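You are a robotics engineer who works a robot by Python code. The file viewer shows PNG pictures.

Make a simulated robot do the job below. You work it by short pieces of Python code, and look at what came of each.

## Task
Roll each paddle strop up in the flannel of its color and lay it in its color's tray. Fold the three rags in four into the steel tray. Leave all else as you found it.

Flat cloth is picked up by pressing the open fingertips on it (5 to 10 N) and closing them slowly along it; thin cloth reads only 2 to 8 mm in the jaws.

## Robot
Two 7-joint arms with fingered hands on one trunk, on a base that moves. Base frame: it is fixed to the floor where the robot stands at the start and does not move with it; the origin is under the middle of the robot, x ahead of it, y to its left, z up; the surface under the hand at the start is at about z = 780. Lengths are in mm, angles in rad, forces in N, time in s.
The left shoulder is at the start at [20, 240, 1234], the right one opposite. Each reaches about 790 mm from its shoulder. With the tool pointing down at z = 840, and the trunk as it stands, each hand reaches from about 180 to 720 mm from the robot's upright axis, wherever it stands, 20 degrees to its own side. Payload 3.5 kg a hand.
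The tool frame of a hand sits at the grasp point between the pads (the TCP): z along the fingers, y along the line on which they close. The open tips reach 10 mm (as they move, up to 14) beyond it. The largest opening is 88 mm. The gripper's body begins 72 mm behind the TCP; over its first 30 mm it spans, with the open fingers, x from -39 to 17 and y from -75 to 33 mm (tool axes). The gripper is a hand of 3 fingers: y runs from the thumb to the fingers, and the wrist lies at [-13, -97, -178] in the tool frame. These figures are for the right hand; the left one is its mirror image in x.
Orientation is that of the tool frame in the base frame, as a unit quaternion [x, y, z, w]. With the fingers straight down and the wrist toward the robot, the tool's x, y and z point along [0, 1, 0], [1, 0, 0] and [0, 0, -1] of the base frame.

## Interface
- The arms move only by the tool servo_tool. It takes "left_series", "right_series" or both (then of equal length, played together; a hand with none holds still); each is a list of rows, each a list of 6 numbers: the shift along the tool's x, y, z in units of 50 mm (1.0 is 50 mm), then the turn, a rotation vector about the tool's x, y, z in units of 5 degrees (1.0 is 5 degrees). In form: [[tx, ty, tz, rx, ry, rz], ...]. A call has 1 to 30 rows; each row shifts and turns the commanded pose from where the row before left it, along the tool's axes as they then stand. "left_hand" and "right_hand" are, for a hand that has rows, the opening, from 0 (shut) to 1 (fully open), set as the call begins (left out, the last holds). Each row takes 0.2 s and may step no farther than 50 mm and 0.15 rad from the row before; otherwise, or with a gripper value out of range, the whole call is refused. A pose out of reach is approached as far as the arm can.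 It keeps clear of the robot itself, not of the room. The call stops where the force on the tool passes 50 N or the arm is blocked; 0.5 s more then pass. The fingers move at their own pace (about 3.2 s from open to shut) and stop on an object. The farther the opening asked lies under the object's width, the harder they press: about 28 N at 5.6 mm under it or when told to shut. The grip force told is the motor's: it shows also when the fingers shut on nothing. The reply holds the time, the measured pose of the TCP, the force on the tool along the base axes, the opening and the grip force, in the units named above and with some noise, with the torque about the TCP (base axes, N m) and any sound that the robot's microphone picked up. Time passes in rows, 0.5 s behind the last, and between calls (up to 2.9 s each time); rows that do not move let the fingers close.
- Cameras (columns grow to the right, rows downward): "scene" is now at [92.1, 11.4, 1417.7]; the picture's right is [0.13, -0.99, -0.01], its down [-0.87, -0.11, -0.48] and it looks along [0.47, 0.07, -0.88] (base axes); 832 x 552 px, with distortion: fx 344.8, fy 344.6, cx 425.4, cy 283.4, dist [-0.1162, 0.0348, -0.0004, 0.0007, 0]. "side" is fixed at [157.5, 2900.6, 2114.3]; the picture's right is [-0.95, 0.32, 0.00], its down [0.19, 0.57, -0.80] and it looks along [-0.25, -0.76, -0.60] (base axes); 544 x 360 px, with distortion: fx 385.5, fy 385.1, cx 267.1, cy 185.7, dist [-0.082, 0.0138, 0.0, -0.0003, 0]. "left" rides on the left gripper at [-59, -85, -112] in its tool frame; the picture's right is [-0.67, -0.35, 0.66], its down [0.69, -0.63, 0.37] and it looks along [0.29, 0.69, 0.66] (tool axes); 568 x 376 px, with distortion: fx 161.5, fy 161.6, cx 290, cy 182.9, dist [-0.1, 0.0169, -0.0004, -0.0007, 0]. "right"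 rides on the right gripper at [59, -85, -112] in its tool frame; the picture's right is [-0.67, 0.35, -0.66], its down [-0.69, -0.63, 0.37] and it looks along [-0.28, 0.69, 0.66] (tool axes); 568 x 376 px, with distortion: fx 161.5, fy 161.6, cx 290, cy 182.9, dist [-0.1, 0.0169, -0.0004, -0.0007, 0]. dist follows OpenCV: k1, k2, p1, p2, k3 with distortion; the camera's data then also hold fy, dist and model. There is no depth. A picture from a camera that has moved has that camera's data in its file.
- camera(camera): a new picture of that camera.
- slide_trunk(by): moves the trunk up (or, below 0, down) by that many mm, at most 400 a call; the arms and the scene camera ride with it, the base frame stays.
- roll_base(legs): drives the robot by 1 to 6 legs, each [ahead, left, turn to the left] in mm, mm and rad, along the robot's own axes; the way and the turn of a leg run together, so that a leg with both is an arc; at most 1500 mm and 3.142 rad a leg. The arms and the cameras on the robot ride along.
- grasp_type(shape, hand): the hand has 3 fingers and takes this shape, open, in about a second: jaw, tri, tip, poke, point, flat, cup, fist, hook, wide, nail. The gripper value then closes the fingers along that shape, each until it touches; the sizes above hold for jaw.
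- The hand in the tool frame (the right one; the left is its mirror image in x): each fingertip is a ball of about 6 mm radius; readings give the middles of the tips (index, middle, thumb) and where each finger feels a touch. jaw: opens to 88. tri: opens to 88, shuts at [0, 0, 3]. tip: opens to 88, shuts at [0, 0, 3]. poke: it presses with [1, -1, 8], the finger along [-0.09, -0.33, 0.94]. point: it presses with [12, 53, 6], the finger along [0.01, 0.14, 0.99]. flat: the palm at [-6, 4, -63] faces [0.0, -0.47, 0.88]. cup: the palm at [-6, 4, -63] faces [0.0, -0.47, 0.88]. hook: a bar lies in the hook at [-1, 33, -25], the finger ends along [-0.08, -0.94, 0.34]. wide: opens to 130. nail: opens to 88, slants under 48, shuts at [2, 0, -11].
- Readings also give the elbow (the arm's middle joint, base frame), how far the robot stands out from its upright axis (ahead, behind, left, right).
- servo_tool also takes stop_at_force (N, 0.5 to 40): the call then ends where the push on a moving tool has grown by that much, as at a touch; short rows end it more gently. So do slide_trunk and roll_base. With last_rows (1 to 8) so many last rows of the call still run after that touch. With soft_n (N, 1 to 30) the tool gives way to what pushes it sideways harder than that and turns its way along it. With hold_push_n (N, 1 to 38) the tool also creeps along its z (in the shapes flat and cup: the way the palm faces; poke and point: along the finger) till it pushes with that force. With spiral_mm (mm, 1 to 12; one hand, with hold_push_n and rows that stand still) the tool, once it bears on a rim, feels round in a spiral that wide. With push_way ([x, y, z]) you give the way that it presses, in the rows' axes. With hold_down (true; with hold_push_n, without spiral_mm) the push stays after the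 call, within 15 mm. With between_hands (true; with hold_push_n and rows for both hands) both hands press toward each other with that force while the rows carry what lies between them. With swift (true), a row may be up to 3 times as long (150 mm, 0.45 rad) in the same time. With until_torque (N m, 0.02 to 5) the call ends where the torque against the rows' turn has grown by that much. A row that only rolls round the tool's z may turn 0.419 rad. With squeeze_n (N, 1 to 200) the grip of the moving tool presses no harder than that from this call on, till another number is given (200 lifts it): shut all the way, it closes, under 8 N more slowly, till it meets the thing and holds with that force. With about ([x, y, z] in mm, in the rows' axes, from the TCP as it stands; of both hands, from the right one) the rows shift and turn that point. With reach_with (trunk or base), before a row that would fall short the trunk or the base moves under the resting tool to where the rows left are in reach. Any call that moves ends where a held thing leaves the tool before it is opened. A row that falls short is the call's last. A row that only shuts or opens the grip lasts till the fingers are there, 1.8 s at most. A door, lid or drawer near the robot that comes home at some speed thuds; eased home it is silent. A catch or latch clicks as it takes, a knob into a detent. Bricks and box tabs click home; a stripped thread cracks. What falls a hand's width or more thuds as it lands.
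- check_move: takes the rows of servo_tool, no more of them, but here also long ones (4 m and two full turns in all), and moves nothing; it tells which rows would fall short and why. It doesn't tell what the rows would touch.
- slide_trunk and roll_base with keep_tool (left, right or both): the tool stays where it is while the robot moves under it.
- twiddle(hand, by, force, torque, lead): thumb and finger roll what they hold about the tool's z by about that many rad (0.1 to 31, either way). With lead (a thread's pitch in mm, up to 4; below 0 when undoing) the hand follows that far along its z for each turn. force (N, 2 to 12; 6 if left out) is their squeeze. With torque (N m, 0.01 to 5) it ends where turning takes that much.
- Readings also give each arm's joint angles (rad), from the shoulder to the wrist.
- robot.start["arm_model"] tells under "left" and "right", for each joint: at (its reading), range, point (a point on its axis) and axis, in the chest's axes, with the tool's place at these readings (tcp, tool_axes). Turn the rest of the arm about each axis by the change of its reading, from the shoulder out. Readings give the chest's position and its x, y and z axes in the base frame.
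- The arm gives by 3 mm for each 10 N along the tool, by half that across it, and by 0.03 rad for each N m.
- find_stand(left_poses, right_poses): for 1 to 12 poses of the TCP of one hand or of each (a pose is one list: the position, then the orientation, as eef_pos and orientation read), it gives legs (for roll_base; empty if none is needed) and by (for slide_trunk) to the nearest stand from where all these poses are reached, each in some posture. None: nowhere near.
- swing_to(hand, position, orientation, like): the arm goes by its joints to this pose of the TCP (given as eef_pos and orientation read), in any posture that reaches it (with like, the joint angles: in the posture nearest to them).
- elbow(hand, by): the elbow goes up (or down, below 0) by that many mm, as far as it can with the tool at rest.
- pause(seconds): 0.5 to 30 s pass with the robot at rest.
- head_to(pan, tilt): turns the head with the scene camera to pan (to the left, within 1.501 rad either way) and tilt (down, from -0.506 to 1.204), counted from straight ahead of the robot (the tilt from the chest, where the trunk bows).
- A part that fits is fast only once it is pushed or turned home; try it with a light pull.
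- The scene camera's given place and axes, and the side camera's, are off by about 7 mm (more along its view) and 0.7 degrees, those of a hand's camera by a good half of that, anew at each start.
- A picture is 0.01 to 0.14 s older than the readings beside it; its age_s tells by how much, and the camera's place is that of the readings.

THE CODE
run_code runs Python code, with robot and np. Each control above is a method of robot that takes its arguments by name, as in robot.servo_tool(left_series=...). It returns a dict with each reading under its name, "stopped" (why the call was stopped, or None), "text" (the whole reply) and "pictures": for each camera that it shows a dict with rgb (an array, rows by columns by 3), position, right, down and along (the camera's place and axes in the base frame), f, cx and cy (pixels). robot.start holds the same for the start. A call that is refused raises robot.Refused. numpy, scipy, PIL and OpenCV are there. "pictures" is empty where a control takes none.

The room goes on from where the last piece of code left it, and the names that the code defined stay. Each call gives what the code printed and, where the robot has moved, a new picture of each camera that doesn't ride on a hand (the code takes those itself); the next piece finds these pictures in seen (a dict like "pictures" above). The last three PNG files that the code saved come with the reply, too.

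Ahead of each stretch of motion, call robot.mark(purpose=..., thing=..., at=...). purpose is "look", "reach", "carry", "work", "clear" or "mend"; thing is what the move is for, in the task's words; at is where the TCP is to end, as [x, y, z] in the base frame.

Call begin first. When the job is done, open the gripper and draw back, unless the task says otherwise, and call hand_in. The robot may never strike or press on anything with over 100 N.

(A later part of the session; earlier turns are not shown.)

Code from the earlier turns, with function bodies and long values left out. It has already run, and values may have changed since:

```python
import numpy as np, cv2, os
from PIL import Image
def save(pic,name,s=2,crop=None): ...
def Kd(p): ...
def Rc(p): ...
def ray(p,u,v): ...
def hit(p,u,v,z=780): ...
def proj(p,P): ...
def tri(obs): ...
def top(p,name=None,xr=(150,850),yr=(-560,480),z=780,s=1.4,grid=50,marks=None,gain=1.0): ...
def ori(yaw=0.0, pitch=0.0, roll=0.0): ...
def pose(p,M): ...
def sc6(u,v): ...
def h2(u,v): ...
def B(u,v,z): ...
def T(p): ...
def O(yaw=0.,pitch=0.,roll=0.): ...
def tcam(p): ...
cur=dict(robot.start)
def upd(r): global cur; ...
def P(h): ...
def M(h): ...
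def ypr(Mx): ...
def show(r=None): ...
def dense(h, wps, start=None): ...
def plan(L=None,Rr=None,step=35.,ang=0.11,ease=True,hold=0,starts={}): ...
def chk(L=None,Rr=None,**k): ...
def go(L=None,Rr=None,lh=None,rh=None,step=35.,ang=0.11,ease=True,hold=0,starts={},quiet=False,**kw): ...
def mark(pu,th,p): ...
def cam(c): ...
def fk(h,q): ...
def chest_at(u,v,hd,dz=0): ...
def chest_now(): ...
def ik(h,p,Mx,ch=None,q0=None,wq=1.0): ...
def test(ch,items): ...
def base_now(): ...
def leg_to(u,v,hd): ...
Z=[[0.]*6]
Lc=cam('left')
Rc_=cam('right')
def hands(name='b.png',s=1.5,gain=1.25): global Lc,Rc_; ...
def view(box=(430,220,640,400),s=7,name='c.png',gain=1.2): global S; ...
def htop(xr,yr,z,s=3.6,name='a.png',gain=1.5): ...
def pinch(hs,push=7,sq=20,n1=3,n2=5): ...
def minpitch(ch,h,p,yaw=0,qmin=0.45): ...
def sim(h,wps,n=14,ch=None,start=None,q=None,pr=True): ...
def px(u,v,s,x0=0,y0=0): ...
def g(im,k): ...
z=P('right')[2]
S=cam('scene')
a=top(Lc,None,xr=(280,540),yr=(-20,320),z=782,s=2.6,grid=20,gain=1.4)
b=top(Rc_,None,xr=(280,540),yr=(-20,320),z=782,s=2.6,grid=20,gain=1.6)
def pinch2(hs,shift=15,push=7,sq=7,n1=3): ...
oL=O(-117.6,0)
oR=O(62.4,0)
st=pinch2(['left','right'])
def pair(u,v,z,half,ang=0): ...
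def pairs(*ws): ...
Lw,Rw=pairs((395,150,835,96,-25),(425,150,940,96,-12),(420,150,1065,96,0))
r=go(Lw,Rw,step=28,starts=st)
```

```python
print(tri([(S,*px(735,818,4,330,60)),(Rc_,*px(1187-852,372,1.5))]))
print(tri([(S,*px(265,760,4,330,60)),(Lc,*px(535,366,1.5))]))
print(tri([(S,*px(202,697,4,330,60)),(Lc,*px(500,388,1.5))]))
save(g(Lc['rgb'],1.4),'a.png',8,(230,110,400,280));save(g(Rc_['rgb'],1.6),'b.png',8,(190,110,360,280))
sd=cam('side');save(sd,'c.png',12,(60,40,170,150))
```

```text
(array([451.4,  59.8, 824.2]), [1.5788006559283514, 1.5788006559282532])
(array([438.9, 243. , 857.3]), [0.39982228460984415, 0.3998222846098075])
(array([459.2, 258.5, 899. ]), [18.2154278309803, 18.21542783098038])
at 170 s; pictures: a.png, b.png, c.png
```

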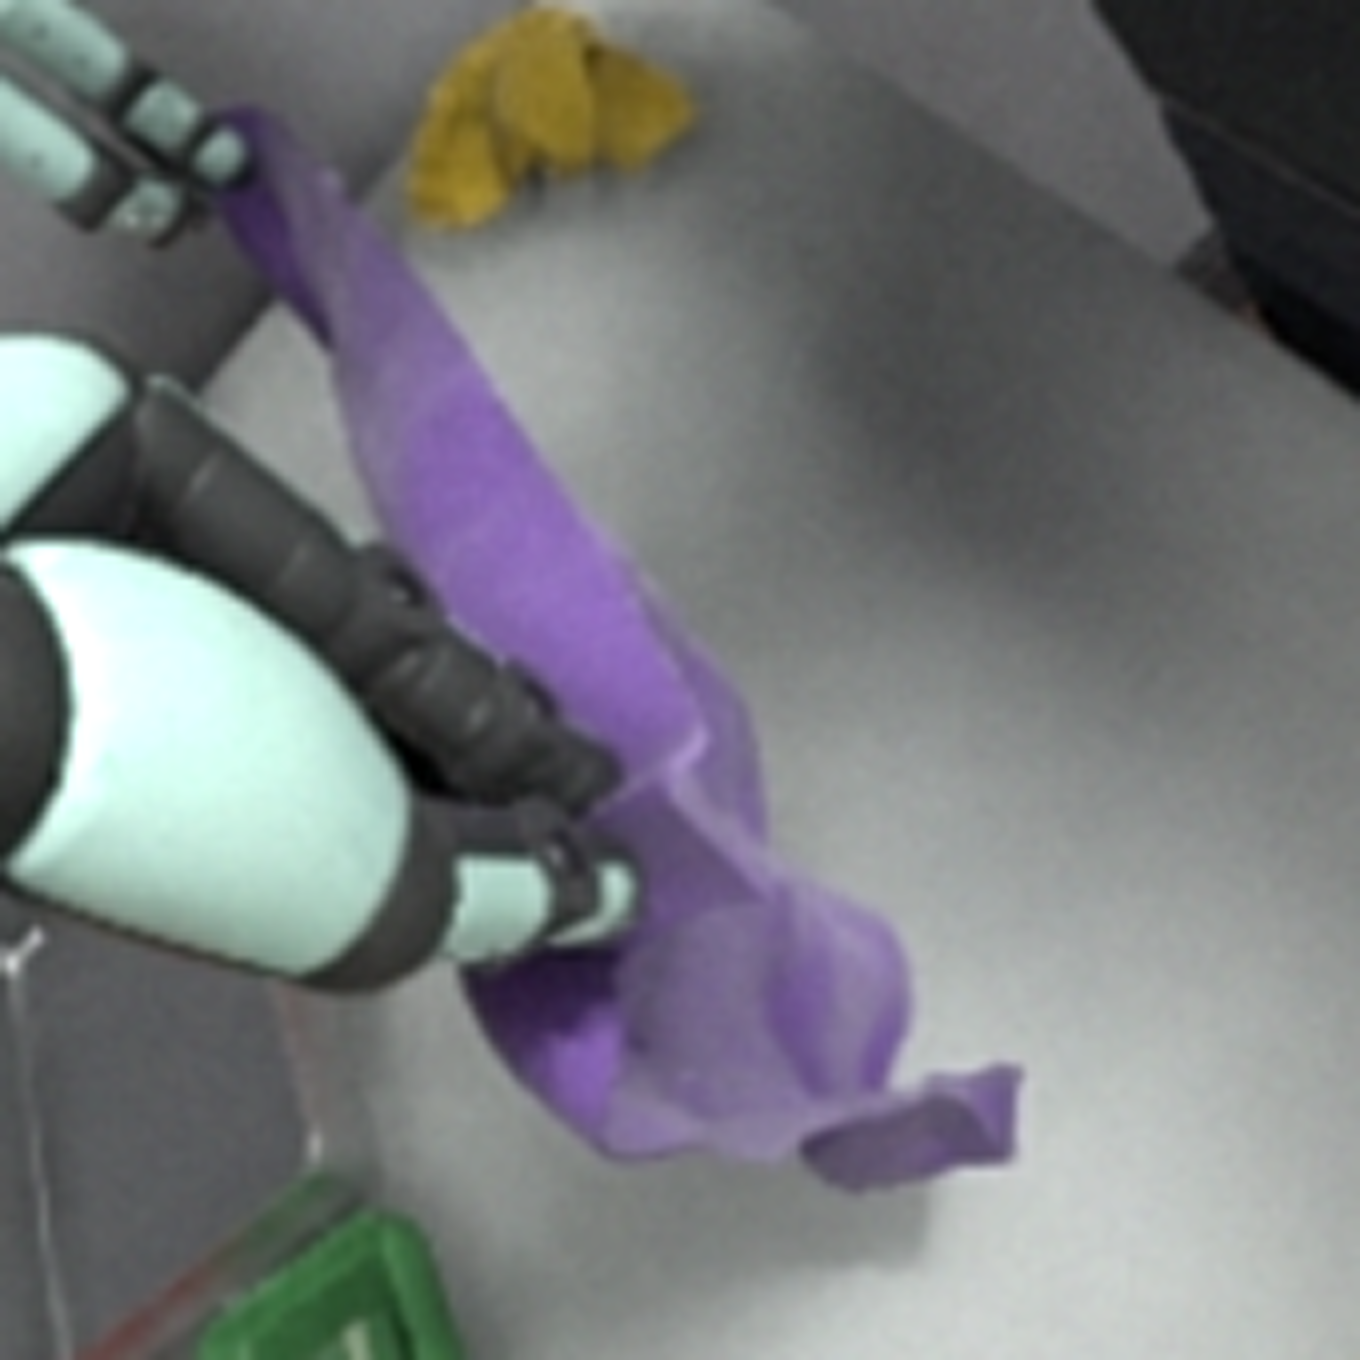

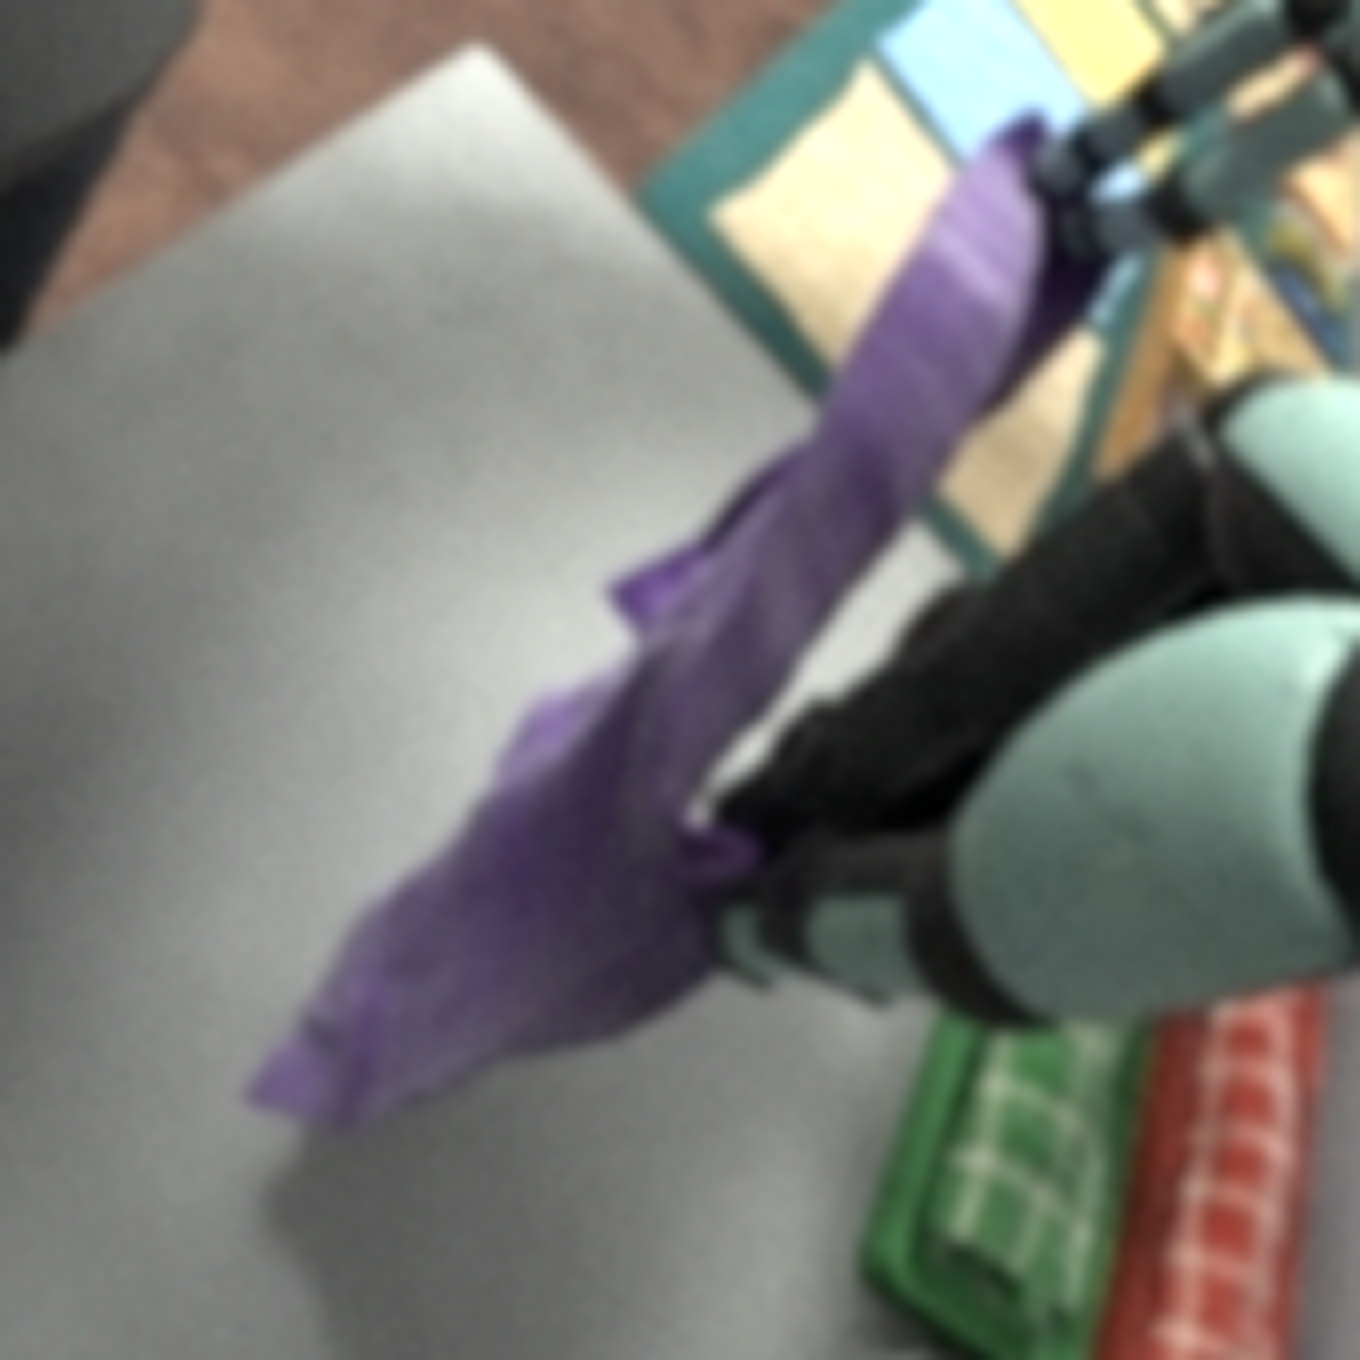

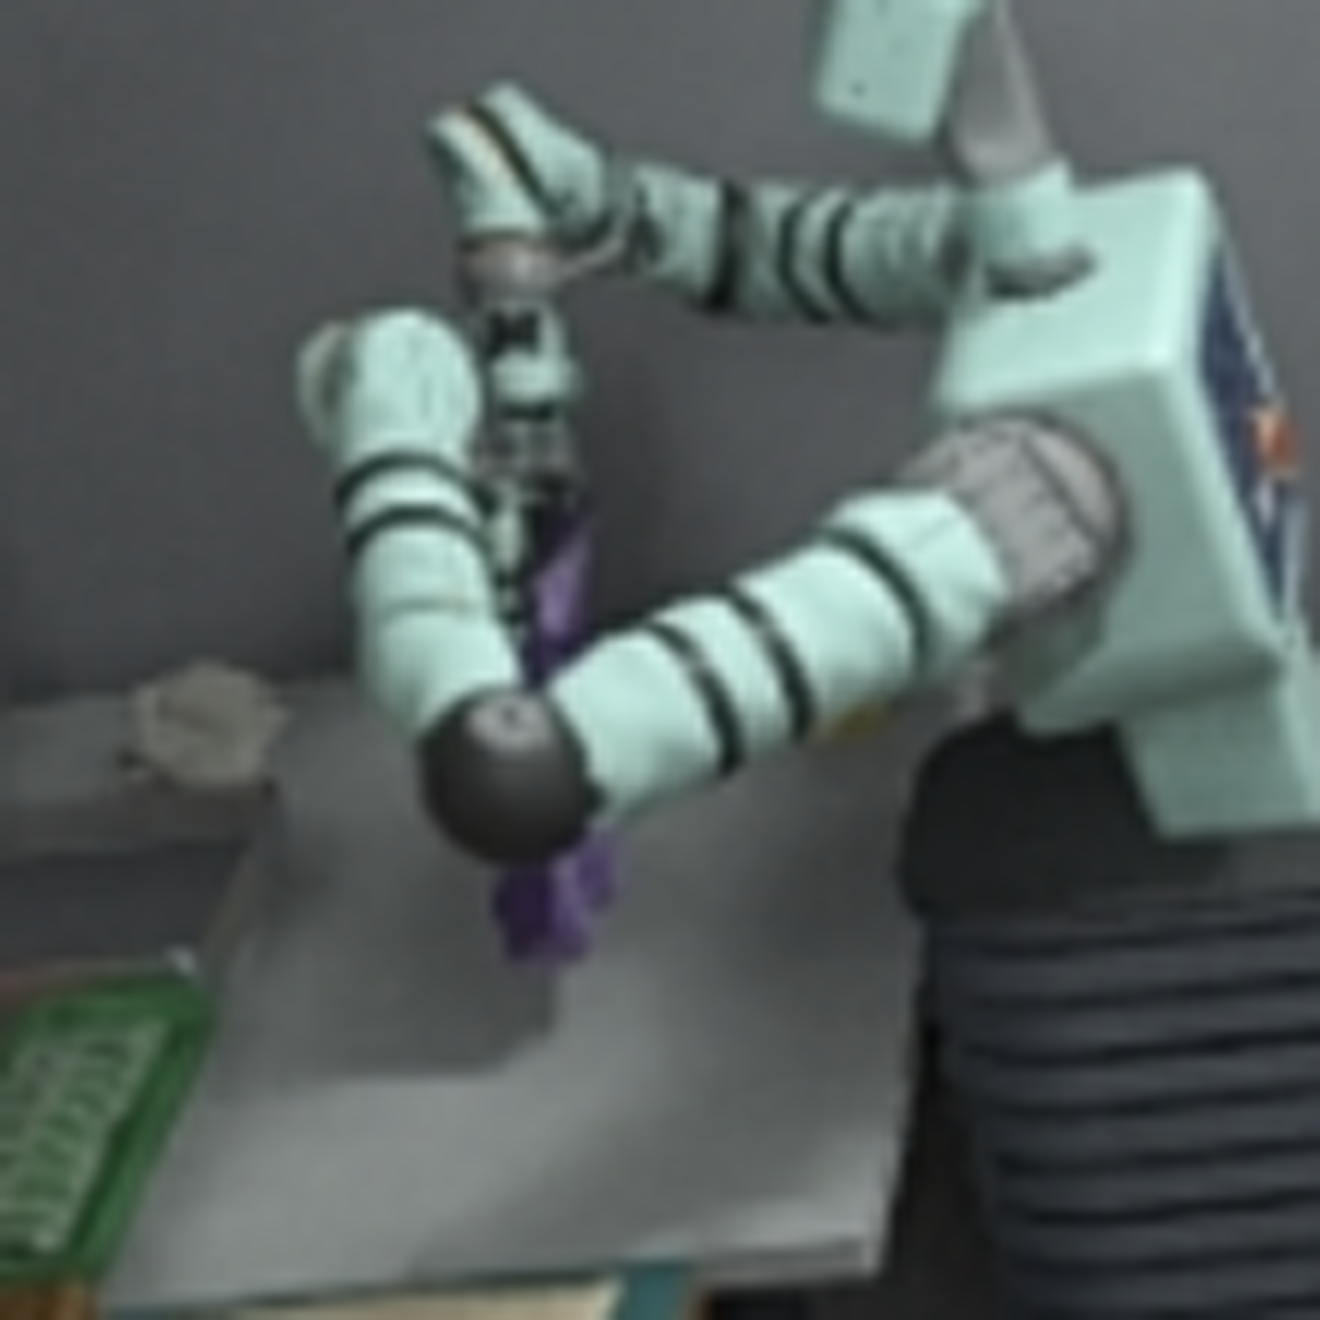

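```python
Lw,Rw=pairs((378,150,1045,97,0),(405,150,1012,97,0),(480,150,955,97,0),(545,150,905,97,0))
print(chk(Lw,Rw))
mark('work','purple rag, first fold',(545,53,905))
r=go(Lw,Rw,step=24)
hands('b.png',gain=1.4);S=cam('scene')
top(S,'a.png',xr=(320,680),yr=(-60,360),z=783,s=3,grid=20,gain=1.4);
```

```text
every row is in reach
left fingertips at the last pose, as now bent (base frame): [[568.0, 171.0, 902.0], [582.0, 168.0, 901.0], [575.0, 182.0, 901.0]]
right fingertips at the last pose, as now bent (base frame): [[544.0, -16.0, 902.0], [558.0, -20.0, 903.0], [551.0, -26.0, 902.0]]
L p [545.4 247.  904.9] ypr [-90.3   0.3   0. ] F [ 0.2 -0.1  0.7] w 0.0 gf 7.4 elb [ 359.  544. 1018.] q [0.993, 0.784, -0.658, 1.7, 2.018, -1.592, -0.206]
R p [544.9  53.9 905.2] ypr [90.3  0.3 -0.3] F [-2.  -1.   0.6] w 0.0 gf 7.4 elb [ 349. -226.  999.] q [0.963, 0.688, -0.569, 1.67, 2.0, -1.721, -0.182]
t 173.3 base [ 53.2 152.2] -1.0 trunk [-218.0, 236.0]
at 173 s; pictures: scene, side, b.png, a.png
```

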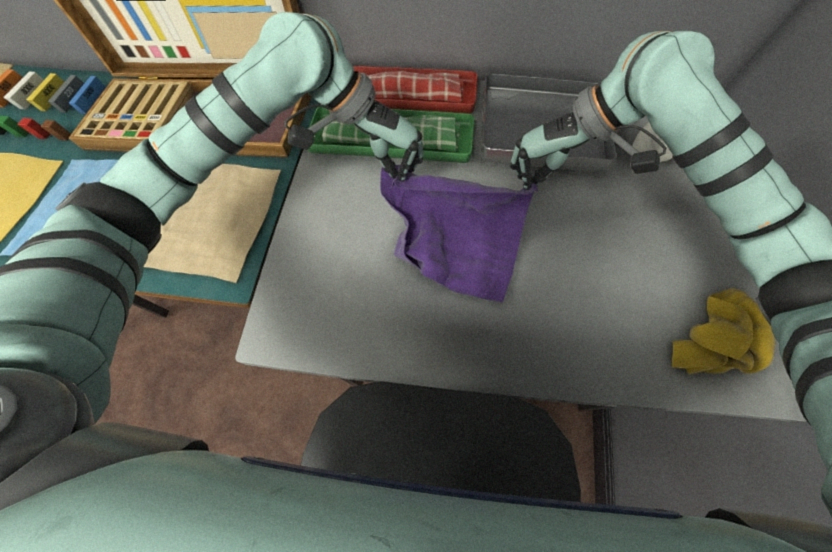

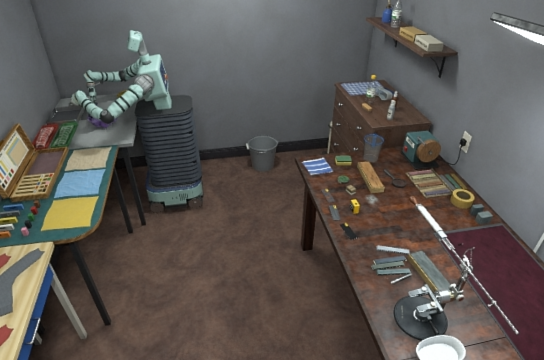

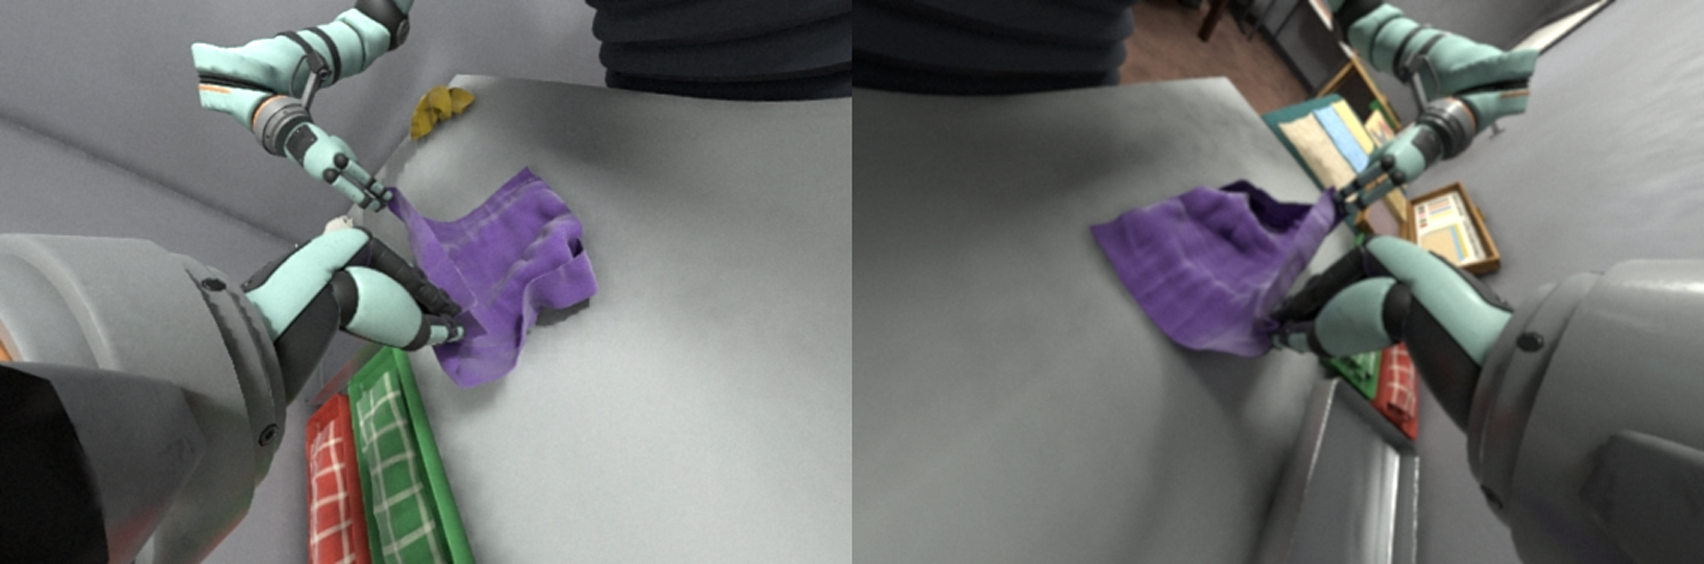

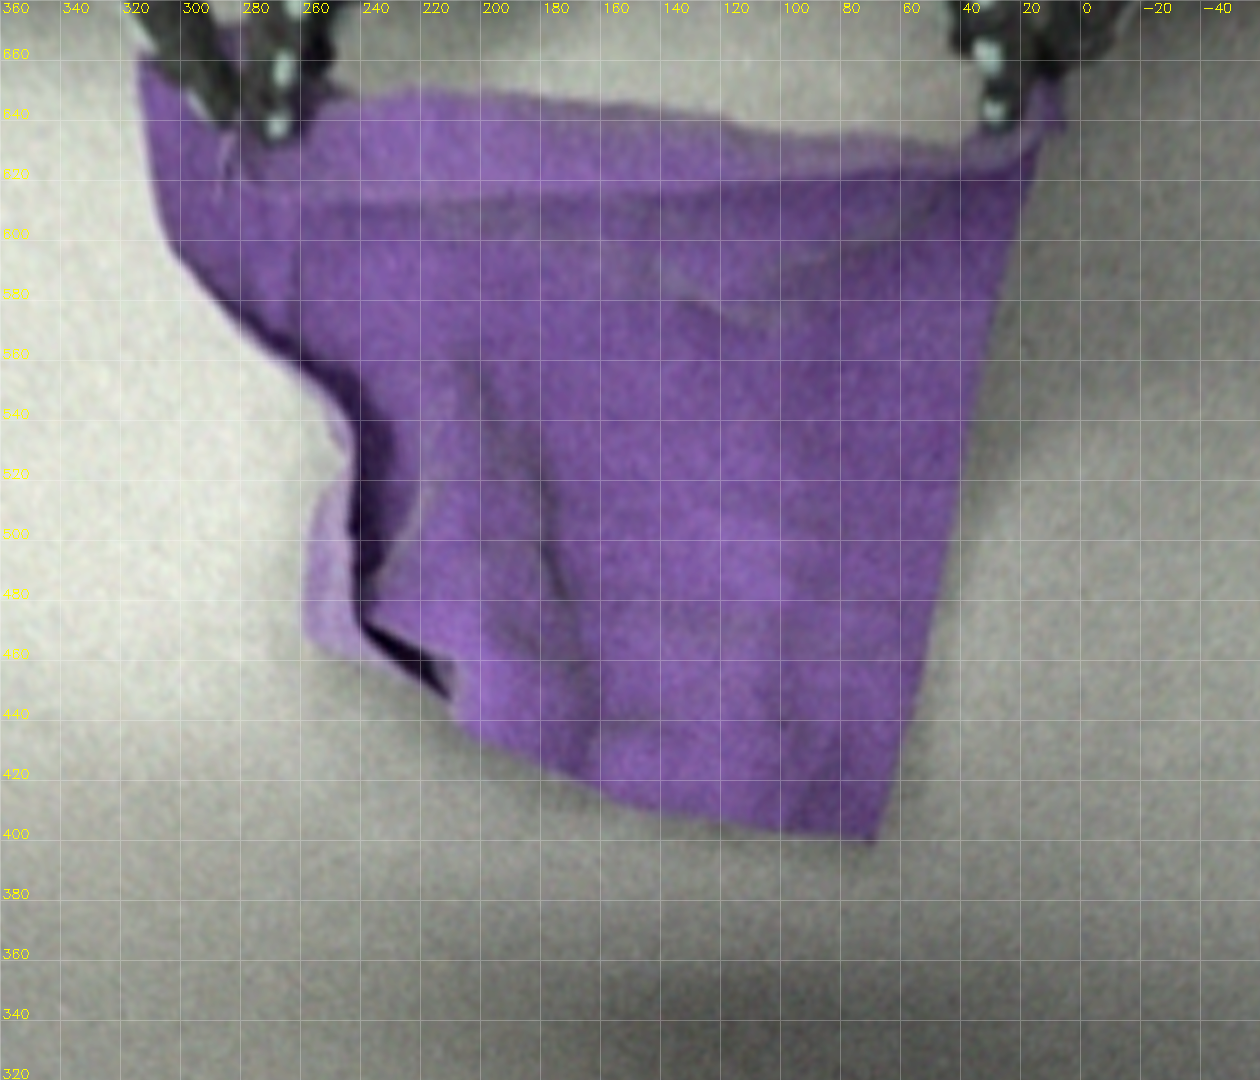

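```python
Lw,Rw=pairs((570,150,975,97,0),(585,150,1040,97,0),(550,150,1008,97,0),(440,150,890,97,0),(375,150,815,97,0),(352,150,794,97,0))
print(chk(Lw,Rw))
mark('mend','purple rag, spread flat',(352,53,794))
r=go(Lw,Rw,step=30)
def unpinch(hs,w=0.27,shift=14,push=4):
    rows=Z*1+[[0,-shift/50/4,0,0,0,0]]*4+Z*1
    r=upd(robot.servo_tool(**{h+'_series':Z*2 for h in hs},hold_push_n=push))
    r=upd(robot.servo_tool(**{h+'_series':rows for h in hs},**{h+'_hand':w for h in hs},hold_push_n=push))
    print('open',[(P(h),cur[h+'_ft_force'][2],cur[h+'_grip_width']) for h in hs],r['stopped'])
    return {h:(P(h)-[0,0,0.3*push],M(h)) for h in hs}
hands('b.png',gain=1.4);S=cam('scene')
top(S,'a.png',xr=(300,680),yr=(-60,360),z=783,s=3,grid=20,gain=1.4);
```

```text
every row is in reach
left fingertips at the last pose, as now bent (base frame): [[376.0, 196.0, 791.0], [390.0, 193.0, 790.0], [383.0, 207.0, 790.0]]
right fingertips at the last pose, as now bent (base frame): [[352.0, 8.0, 791.0], [366.0, 4.0, 792.0], [359.0, -2.0, 791.0]]
L p [352.  245.8 794.1] ypr [-89.7  -0.2   0.1] F [ 0.3 -1.   0.2] w 0.0 gf 7.0 elb [227. 593. 937.] q [0.435, 0.843, -0.735, 2.29, 1.477, -1.396, -0.045]
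R p [352.6  53.4 794.4] ypr [89.8 -0.4  0.1] F [-0.3 -1.7  4.1] w 0.0 gf 7.3 elb [ 201. -272.  914.] q [0.375, 0.745, -0.635, 2.262, 1.539, -1.552, -0.084]
t 177.5 base [ 53.2 152.2] -1.0 trunk [-218.0, 236.0]
at 177 s; pictures: scene, side, b.png, a.png
```

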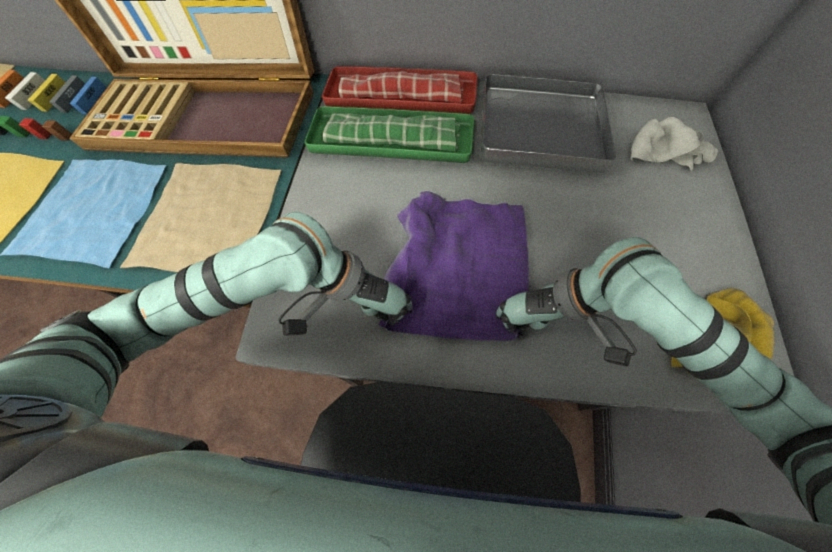

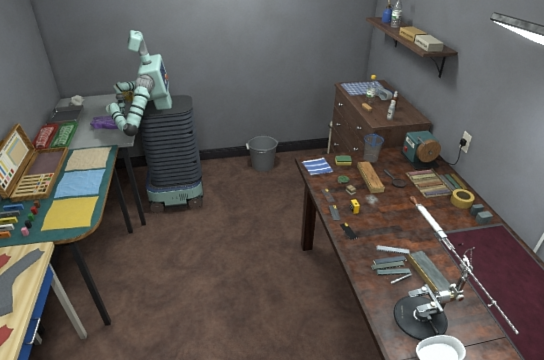

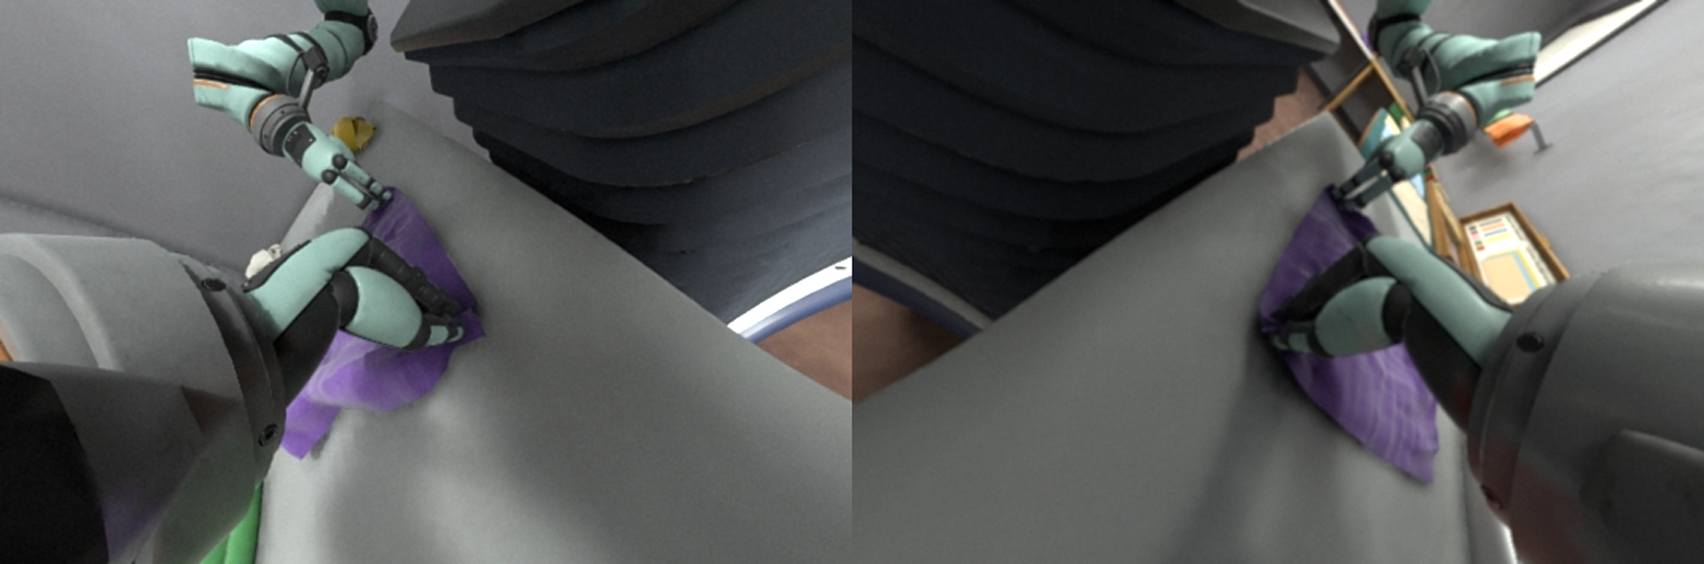

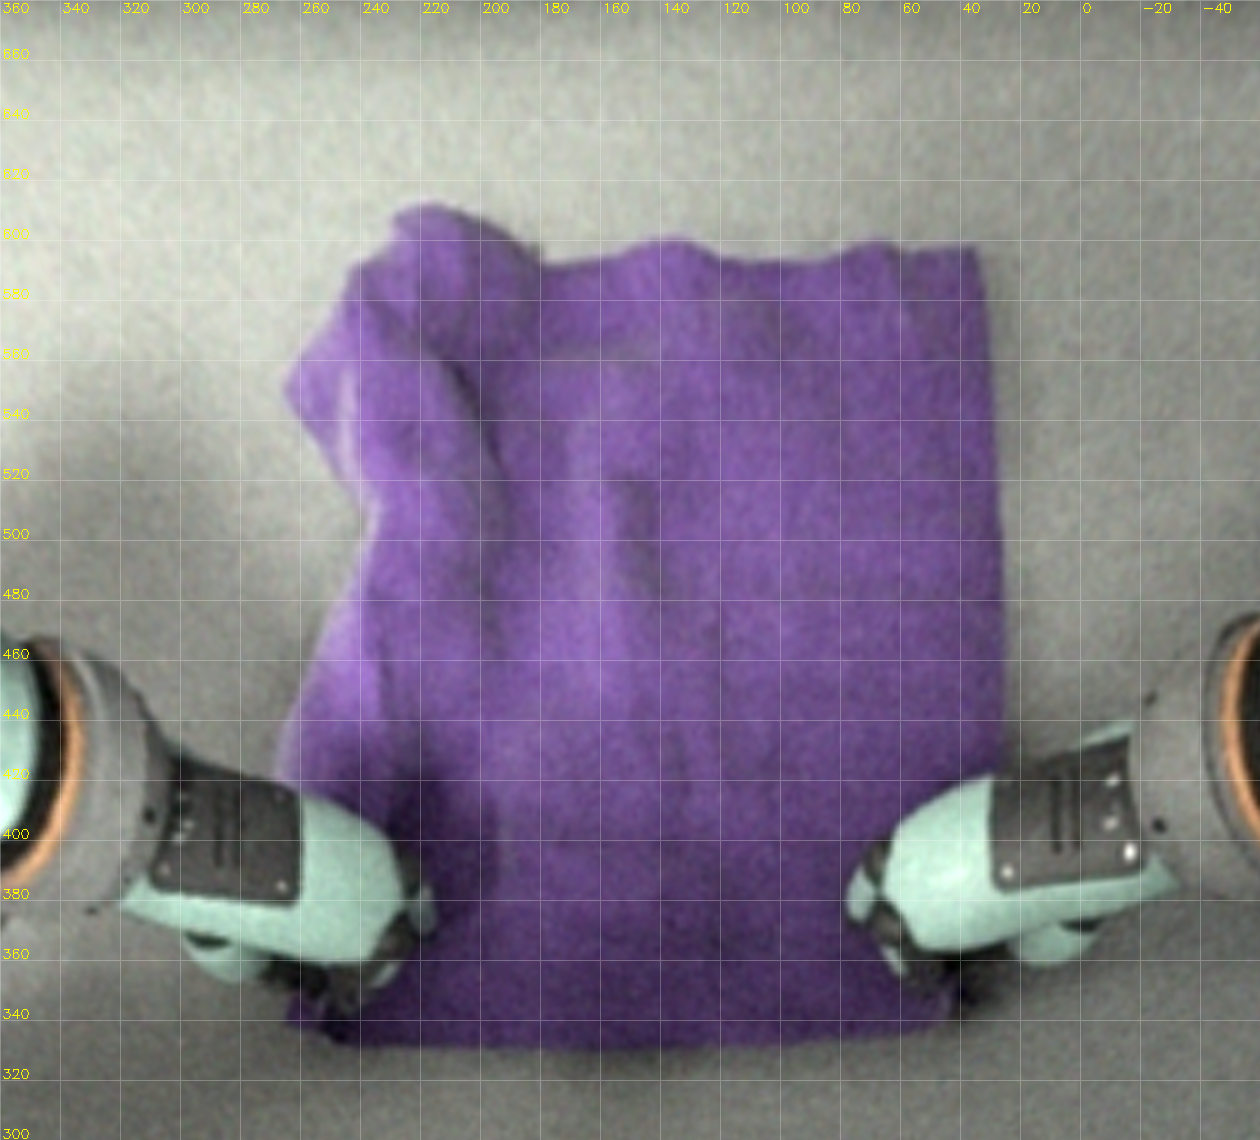

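```python
mark('clear','purple rag, near corners',(352,40,791))
r=go([((352,246,790.5),O(-90,0))],[((352,53.4,791),O(90,0))],quiet=True)
st=unpinch(['left','right'])
Lw=[((358,260,822),O(-90,0)),((470,255,845),None),((575,235,835),None)]
Rw=[((358,40,822),O(90,0)),((470,45,842),None),((582,55,822),None)]
print(chk(Lw+[((585,250,790),None)],Rw+[((585,55,790),None)]))
mark('reach','purple rag, far corners',(582,55,822))
r=go(Lw,Rw,starts=st)
hands('b.png',gain=1.4);S=cam('scene')
top(S,'a.png',xr=(300,680),yr=(-60,360),z=783,s=3,grid=20,gain=1.4)
save(g(Lc['rgb'],1.3),'c.png',6,(220,100,470,330))
```

```text
open [(array([351.9, 259.7, 790.5]), 4.5, 19.5), (array([352. ,  39.2, 791.3]), 4.3, 25.6)] None
every row is in reach
left fingertips at the last pose, as now bent (base frame): [[606.0, 150.0, 787.0], [621.0, 156.0, 787.0], [615.0, 180.0, 788.0]]
right fingertips at the last pose, as now bent (base frame): [[584.0, -5.0, 787.0], [598.0, -7.0, 787.0], [583.0, -43.0, 788.0]]
L p [574.6 234.5 836.3] ypr [-90.1  -0.4  -0.1] F [-0.3  0.3 -0.1] w 23.0 gf 0.0 elb [362. 509. 990.] q [0.963, 0.641, -0.696, 1.463, 1.899, -1.525, -0.398]
R p [582.   54.7 822.5] ypr [89.8 -0.2 -0.2] F [-3.1 -3.4  0.8] w 25.3 gf 0.2 elb [ 346. -191.  969.] q [0.918, 0.541, -0.574, 1.374, 1.852, -1.637, -0.459]
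t 183.2 base [ 53.2 152.2] -1.0 trunk [-218.0, 236.0]
at 183 s; pictures: scene, side, b.png, a.png, c.png
```

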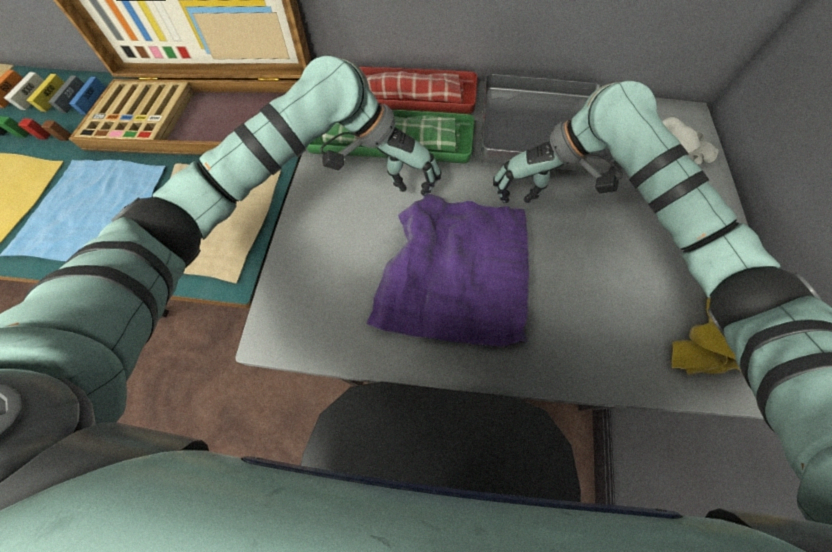

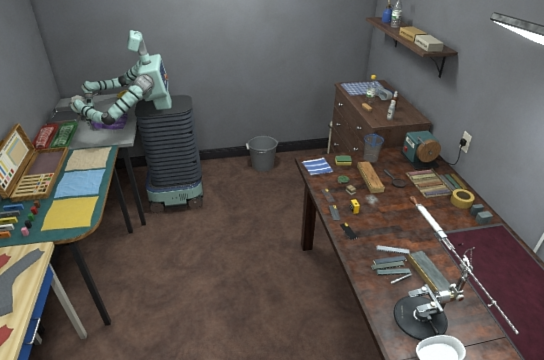

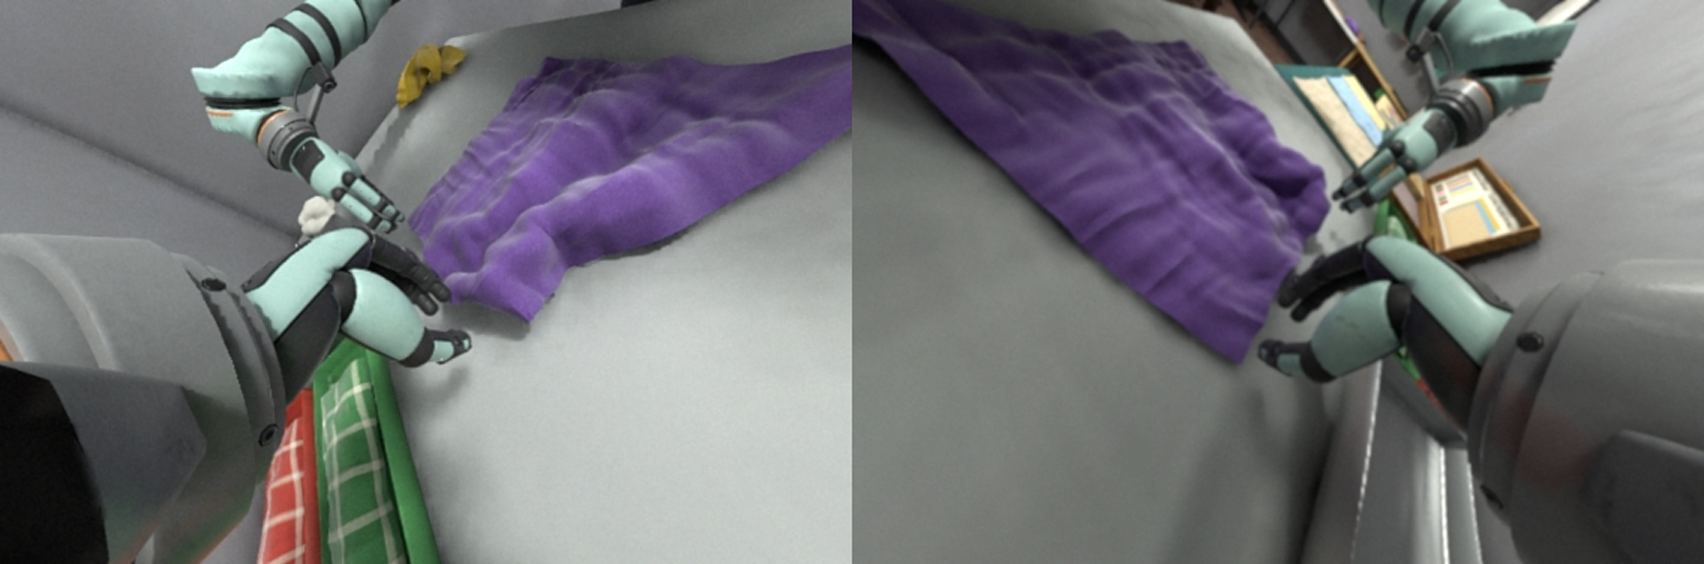

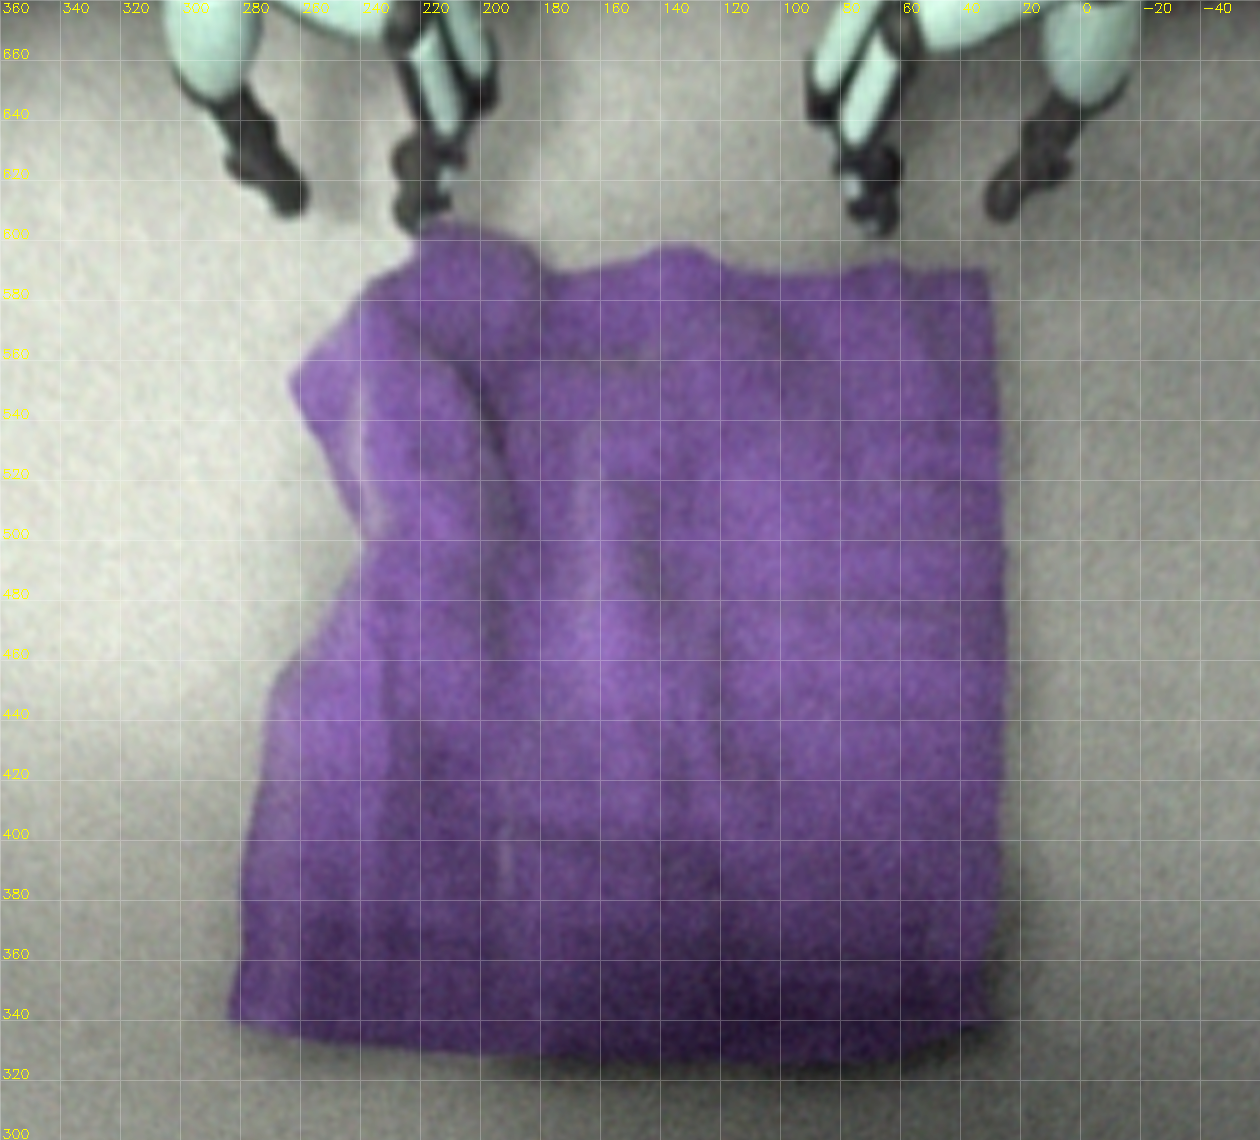

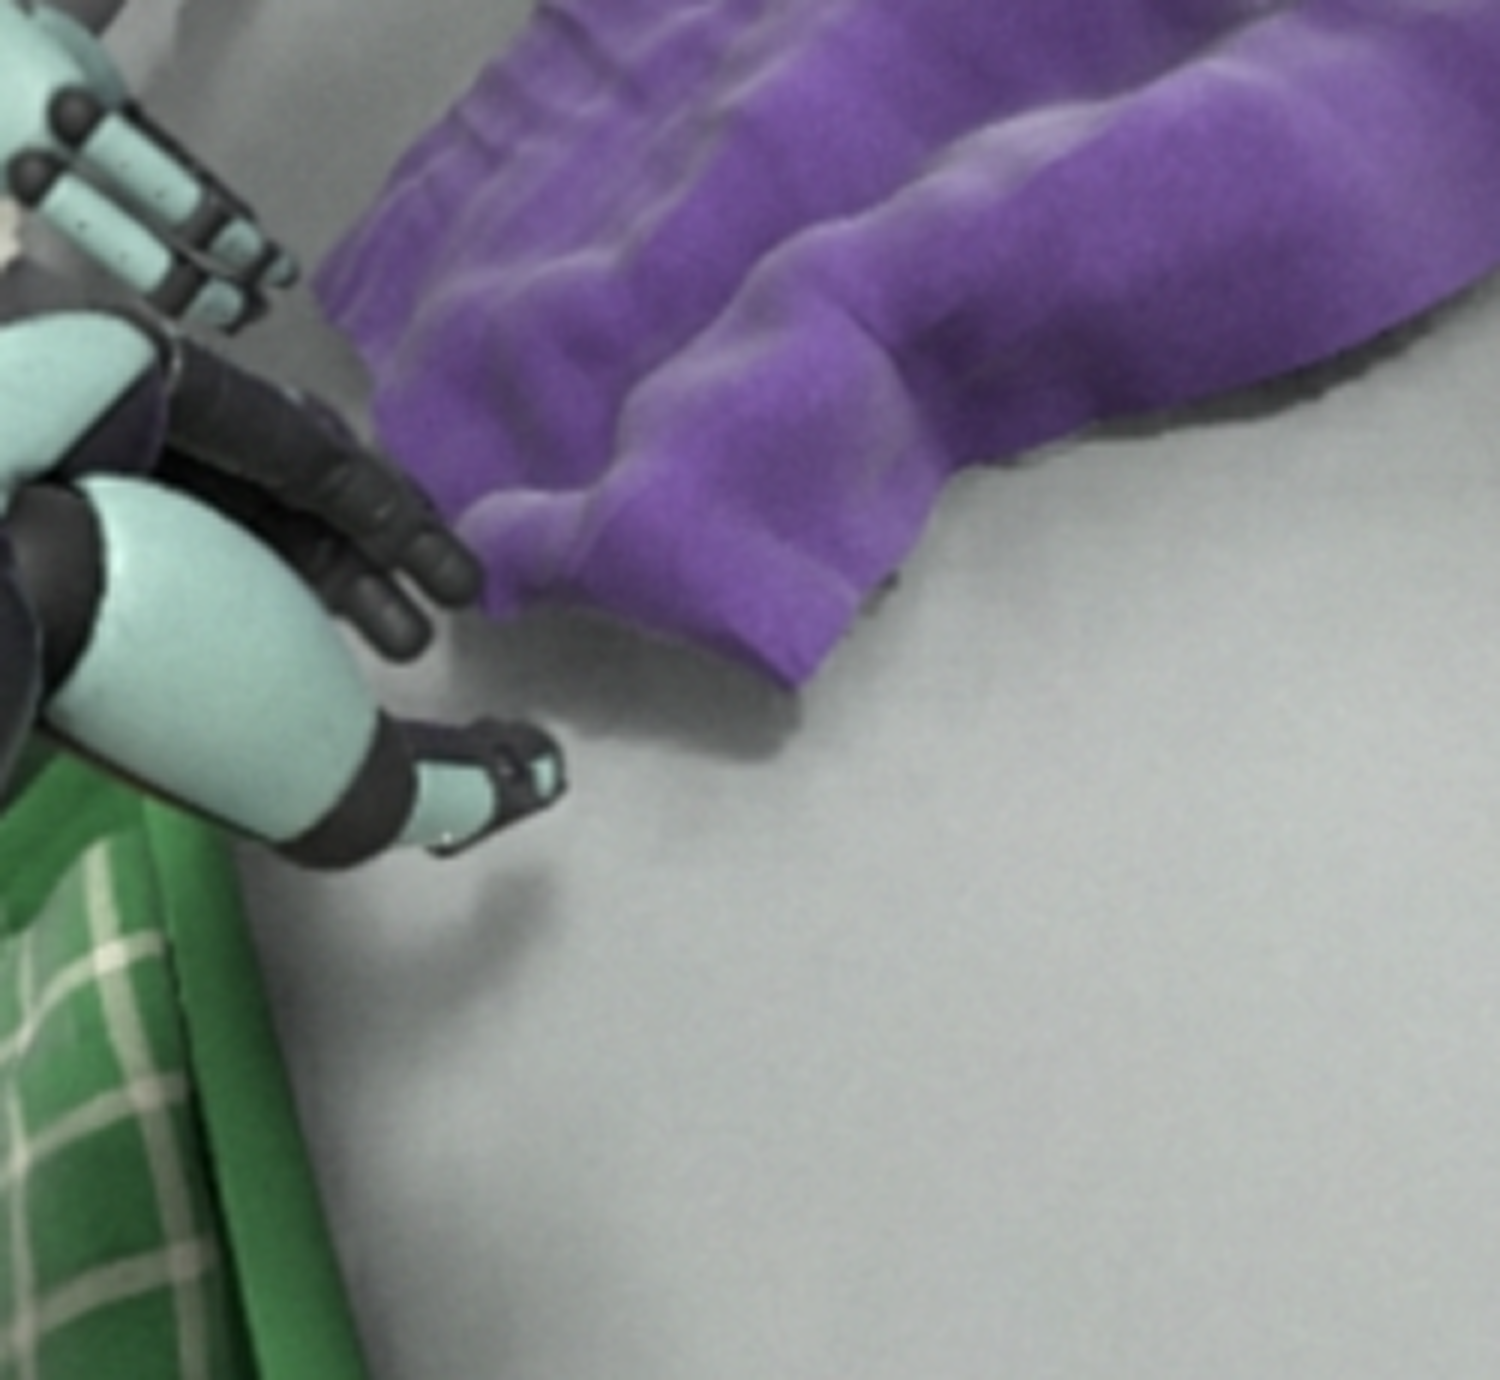

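```python
view((300,680,-60,340),2.5,'a.png') if False else None
```

```text
at 183 s; pictures: none, as the robot has not moved
```

```python
view(box=(200,150,640,480),s=3,name='c.png')
hands('b.png')
top(S,'a.png',xr=(280,700),yr=(-420,380),z=783,s=1.9,grid=50,gain=1.2)
print(P('left'),P('right'))
```

```text
[574.6 234.5 836.3] [582.   54.7 822.5]
at 183 s; pictures: c.png, b.png, a.png
```

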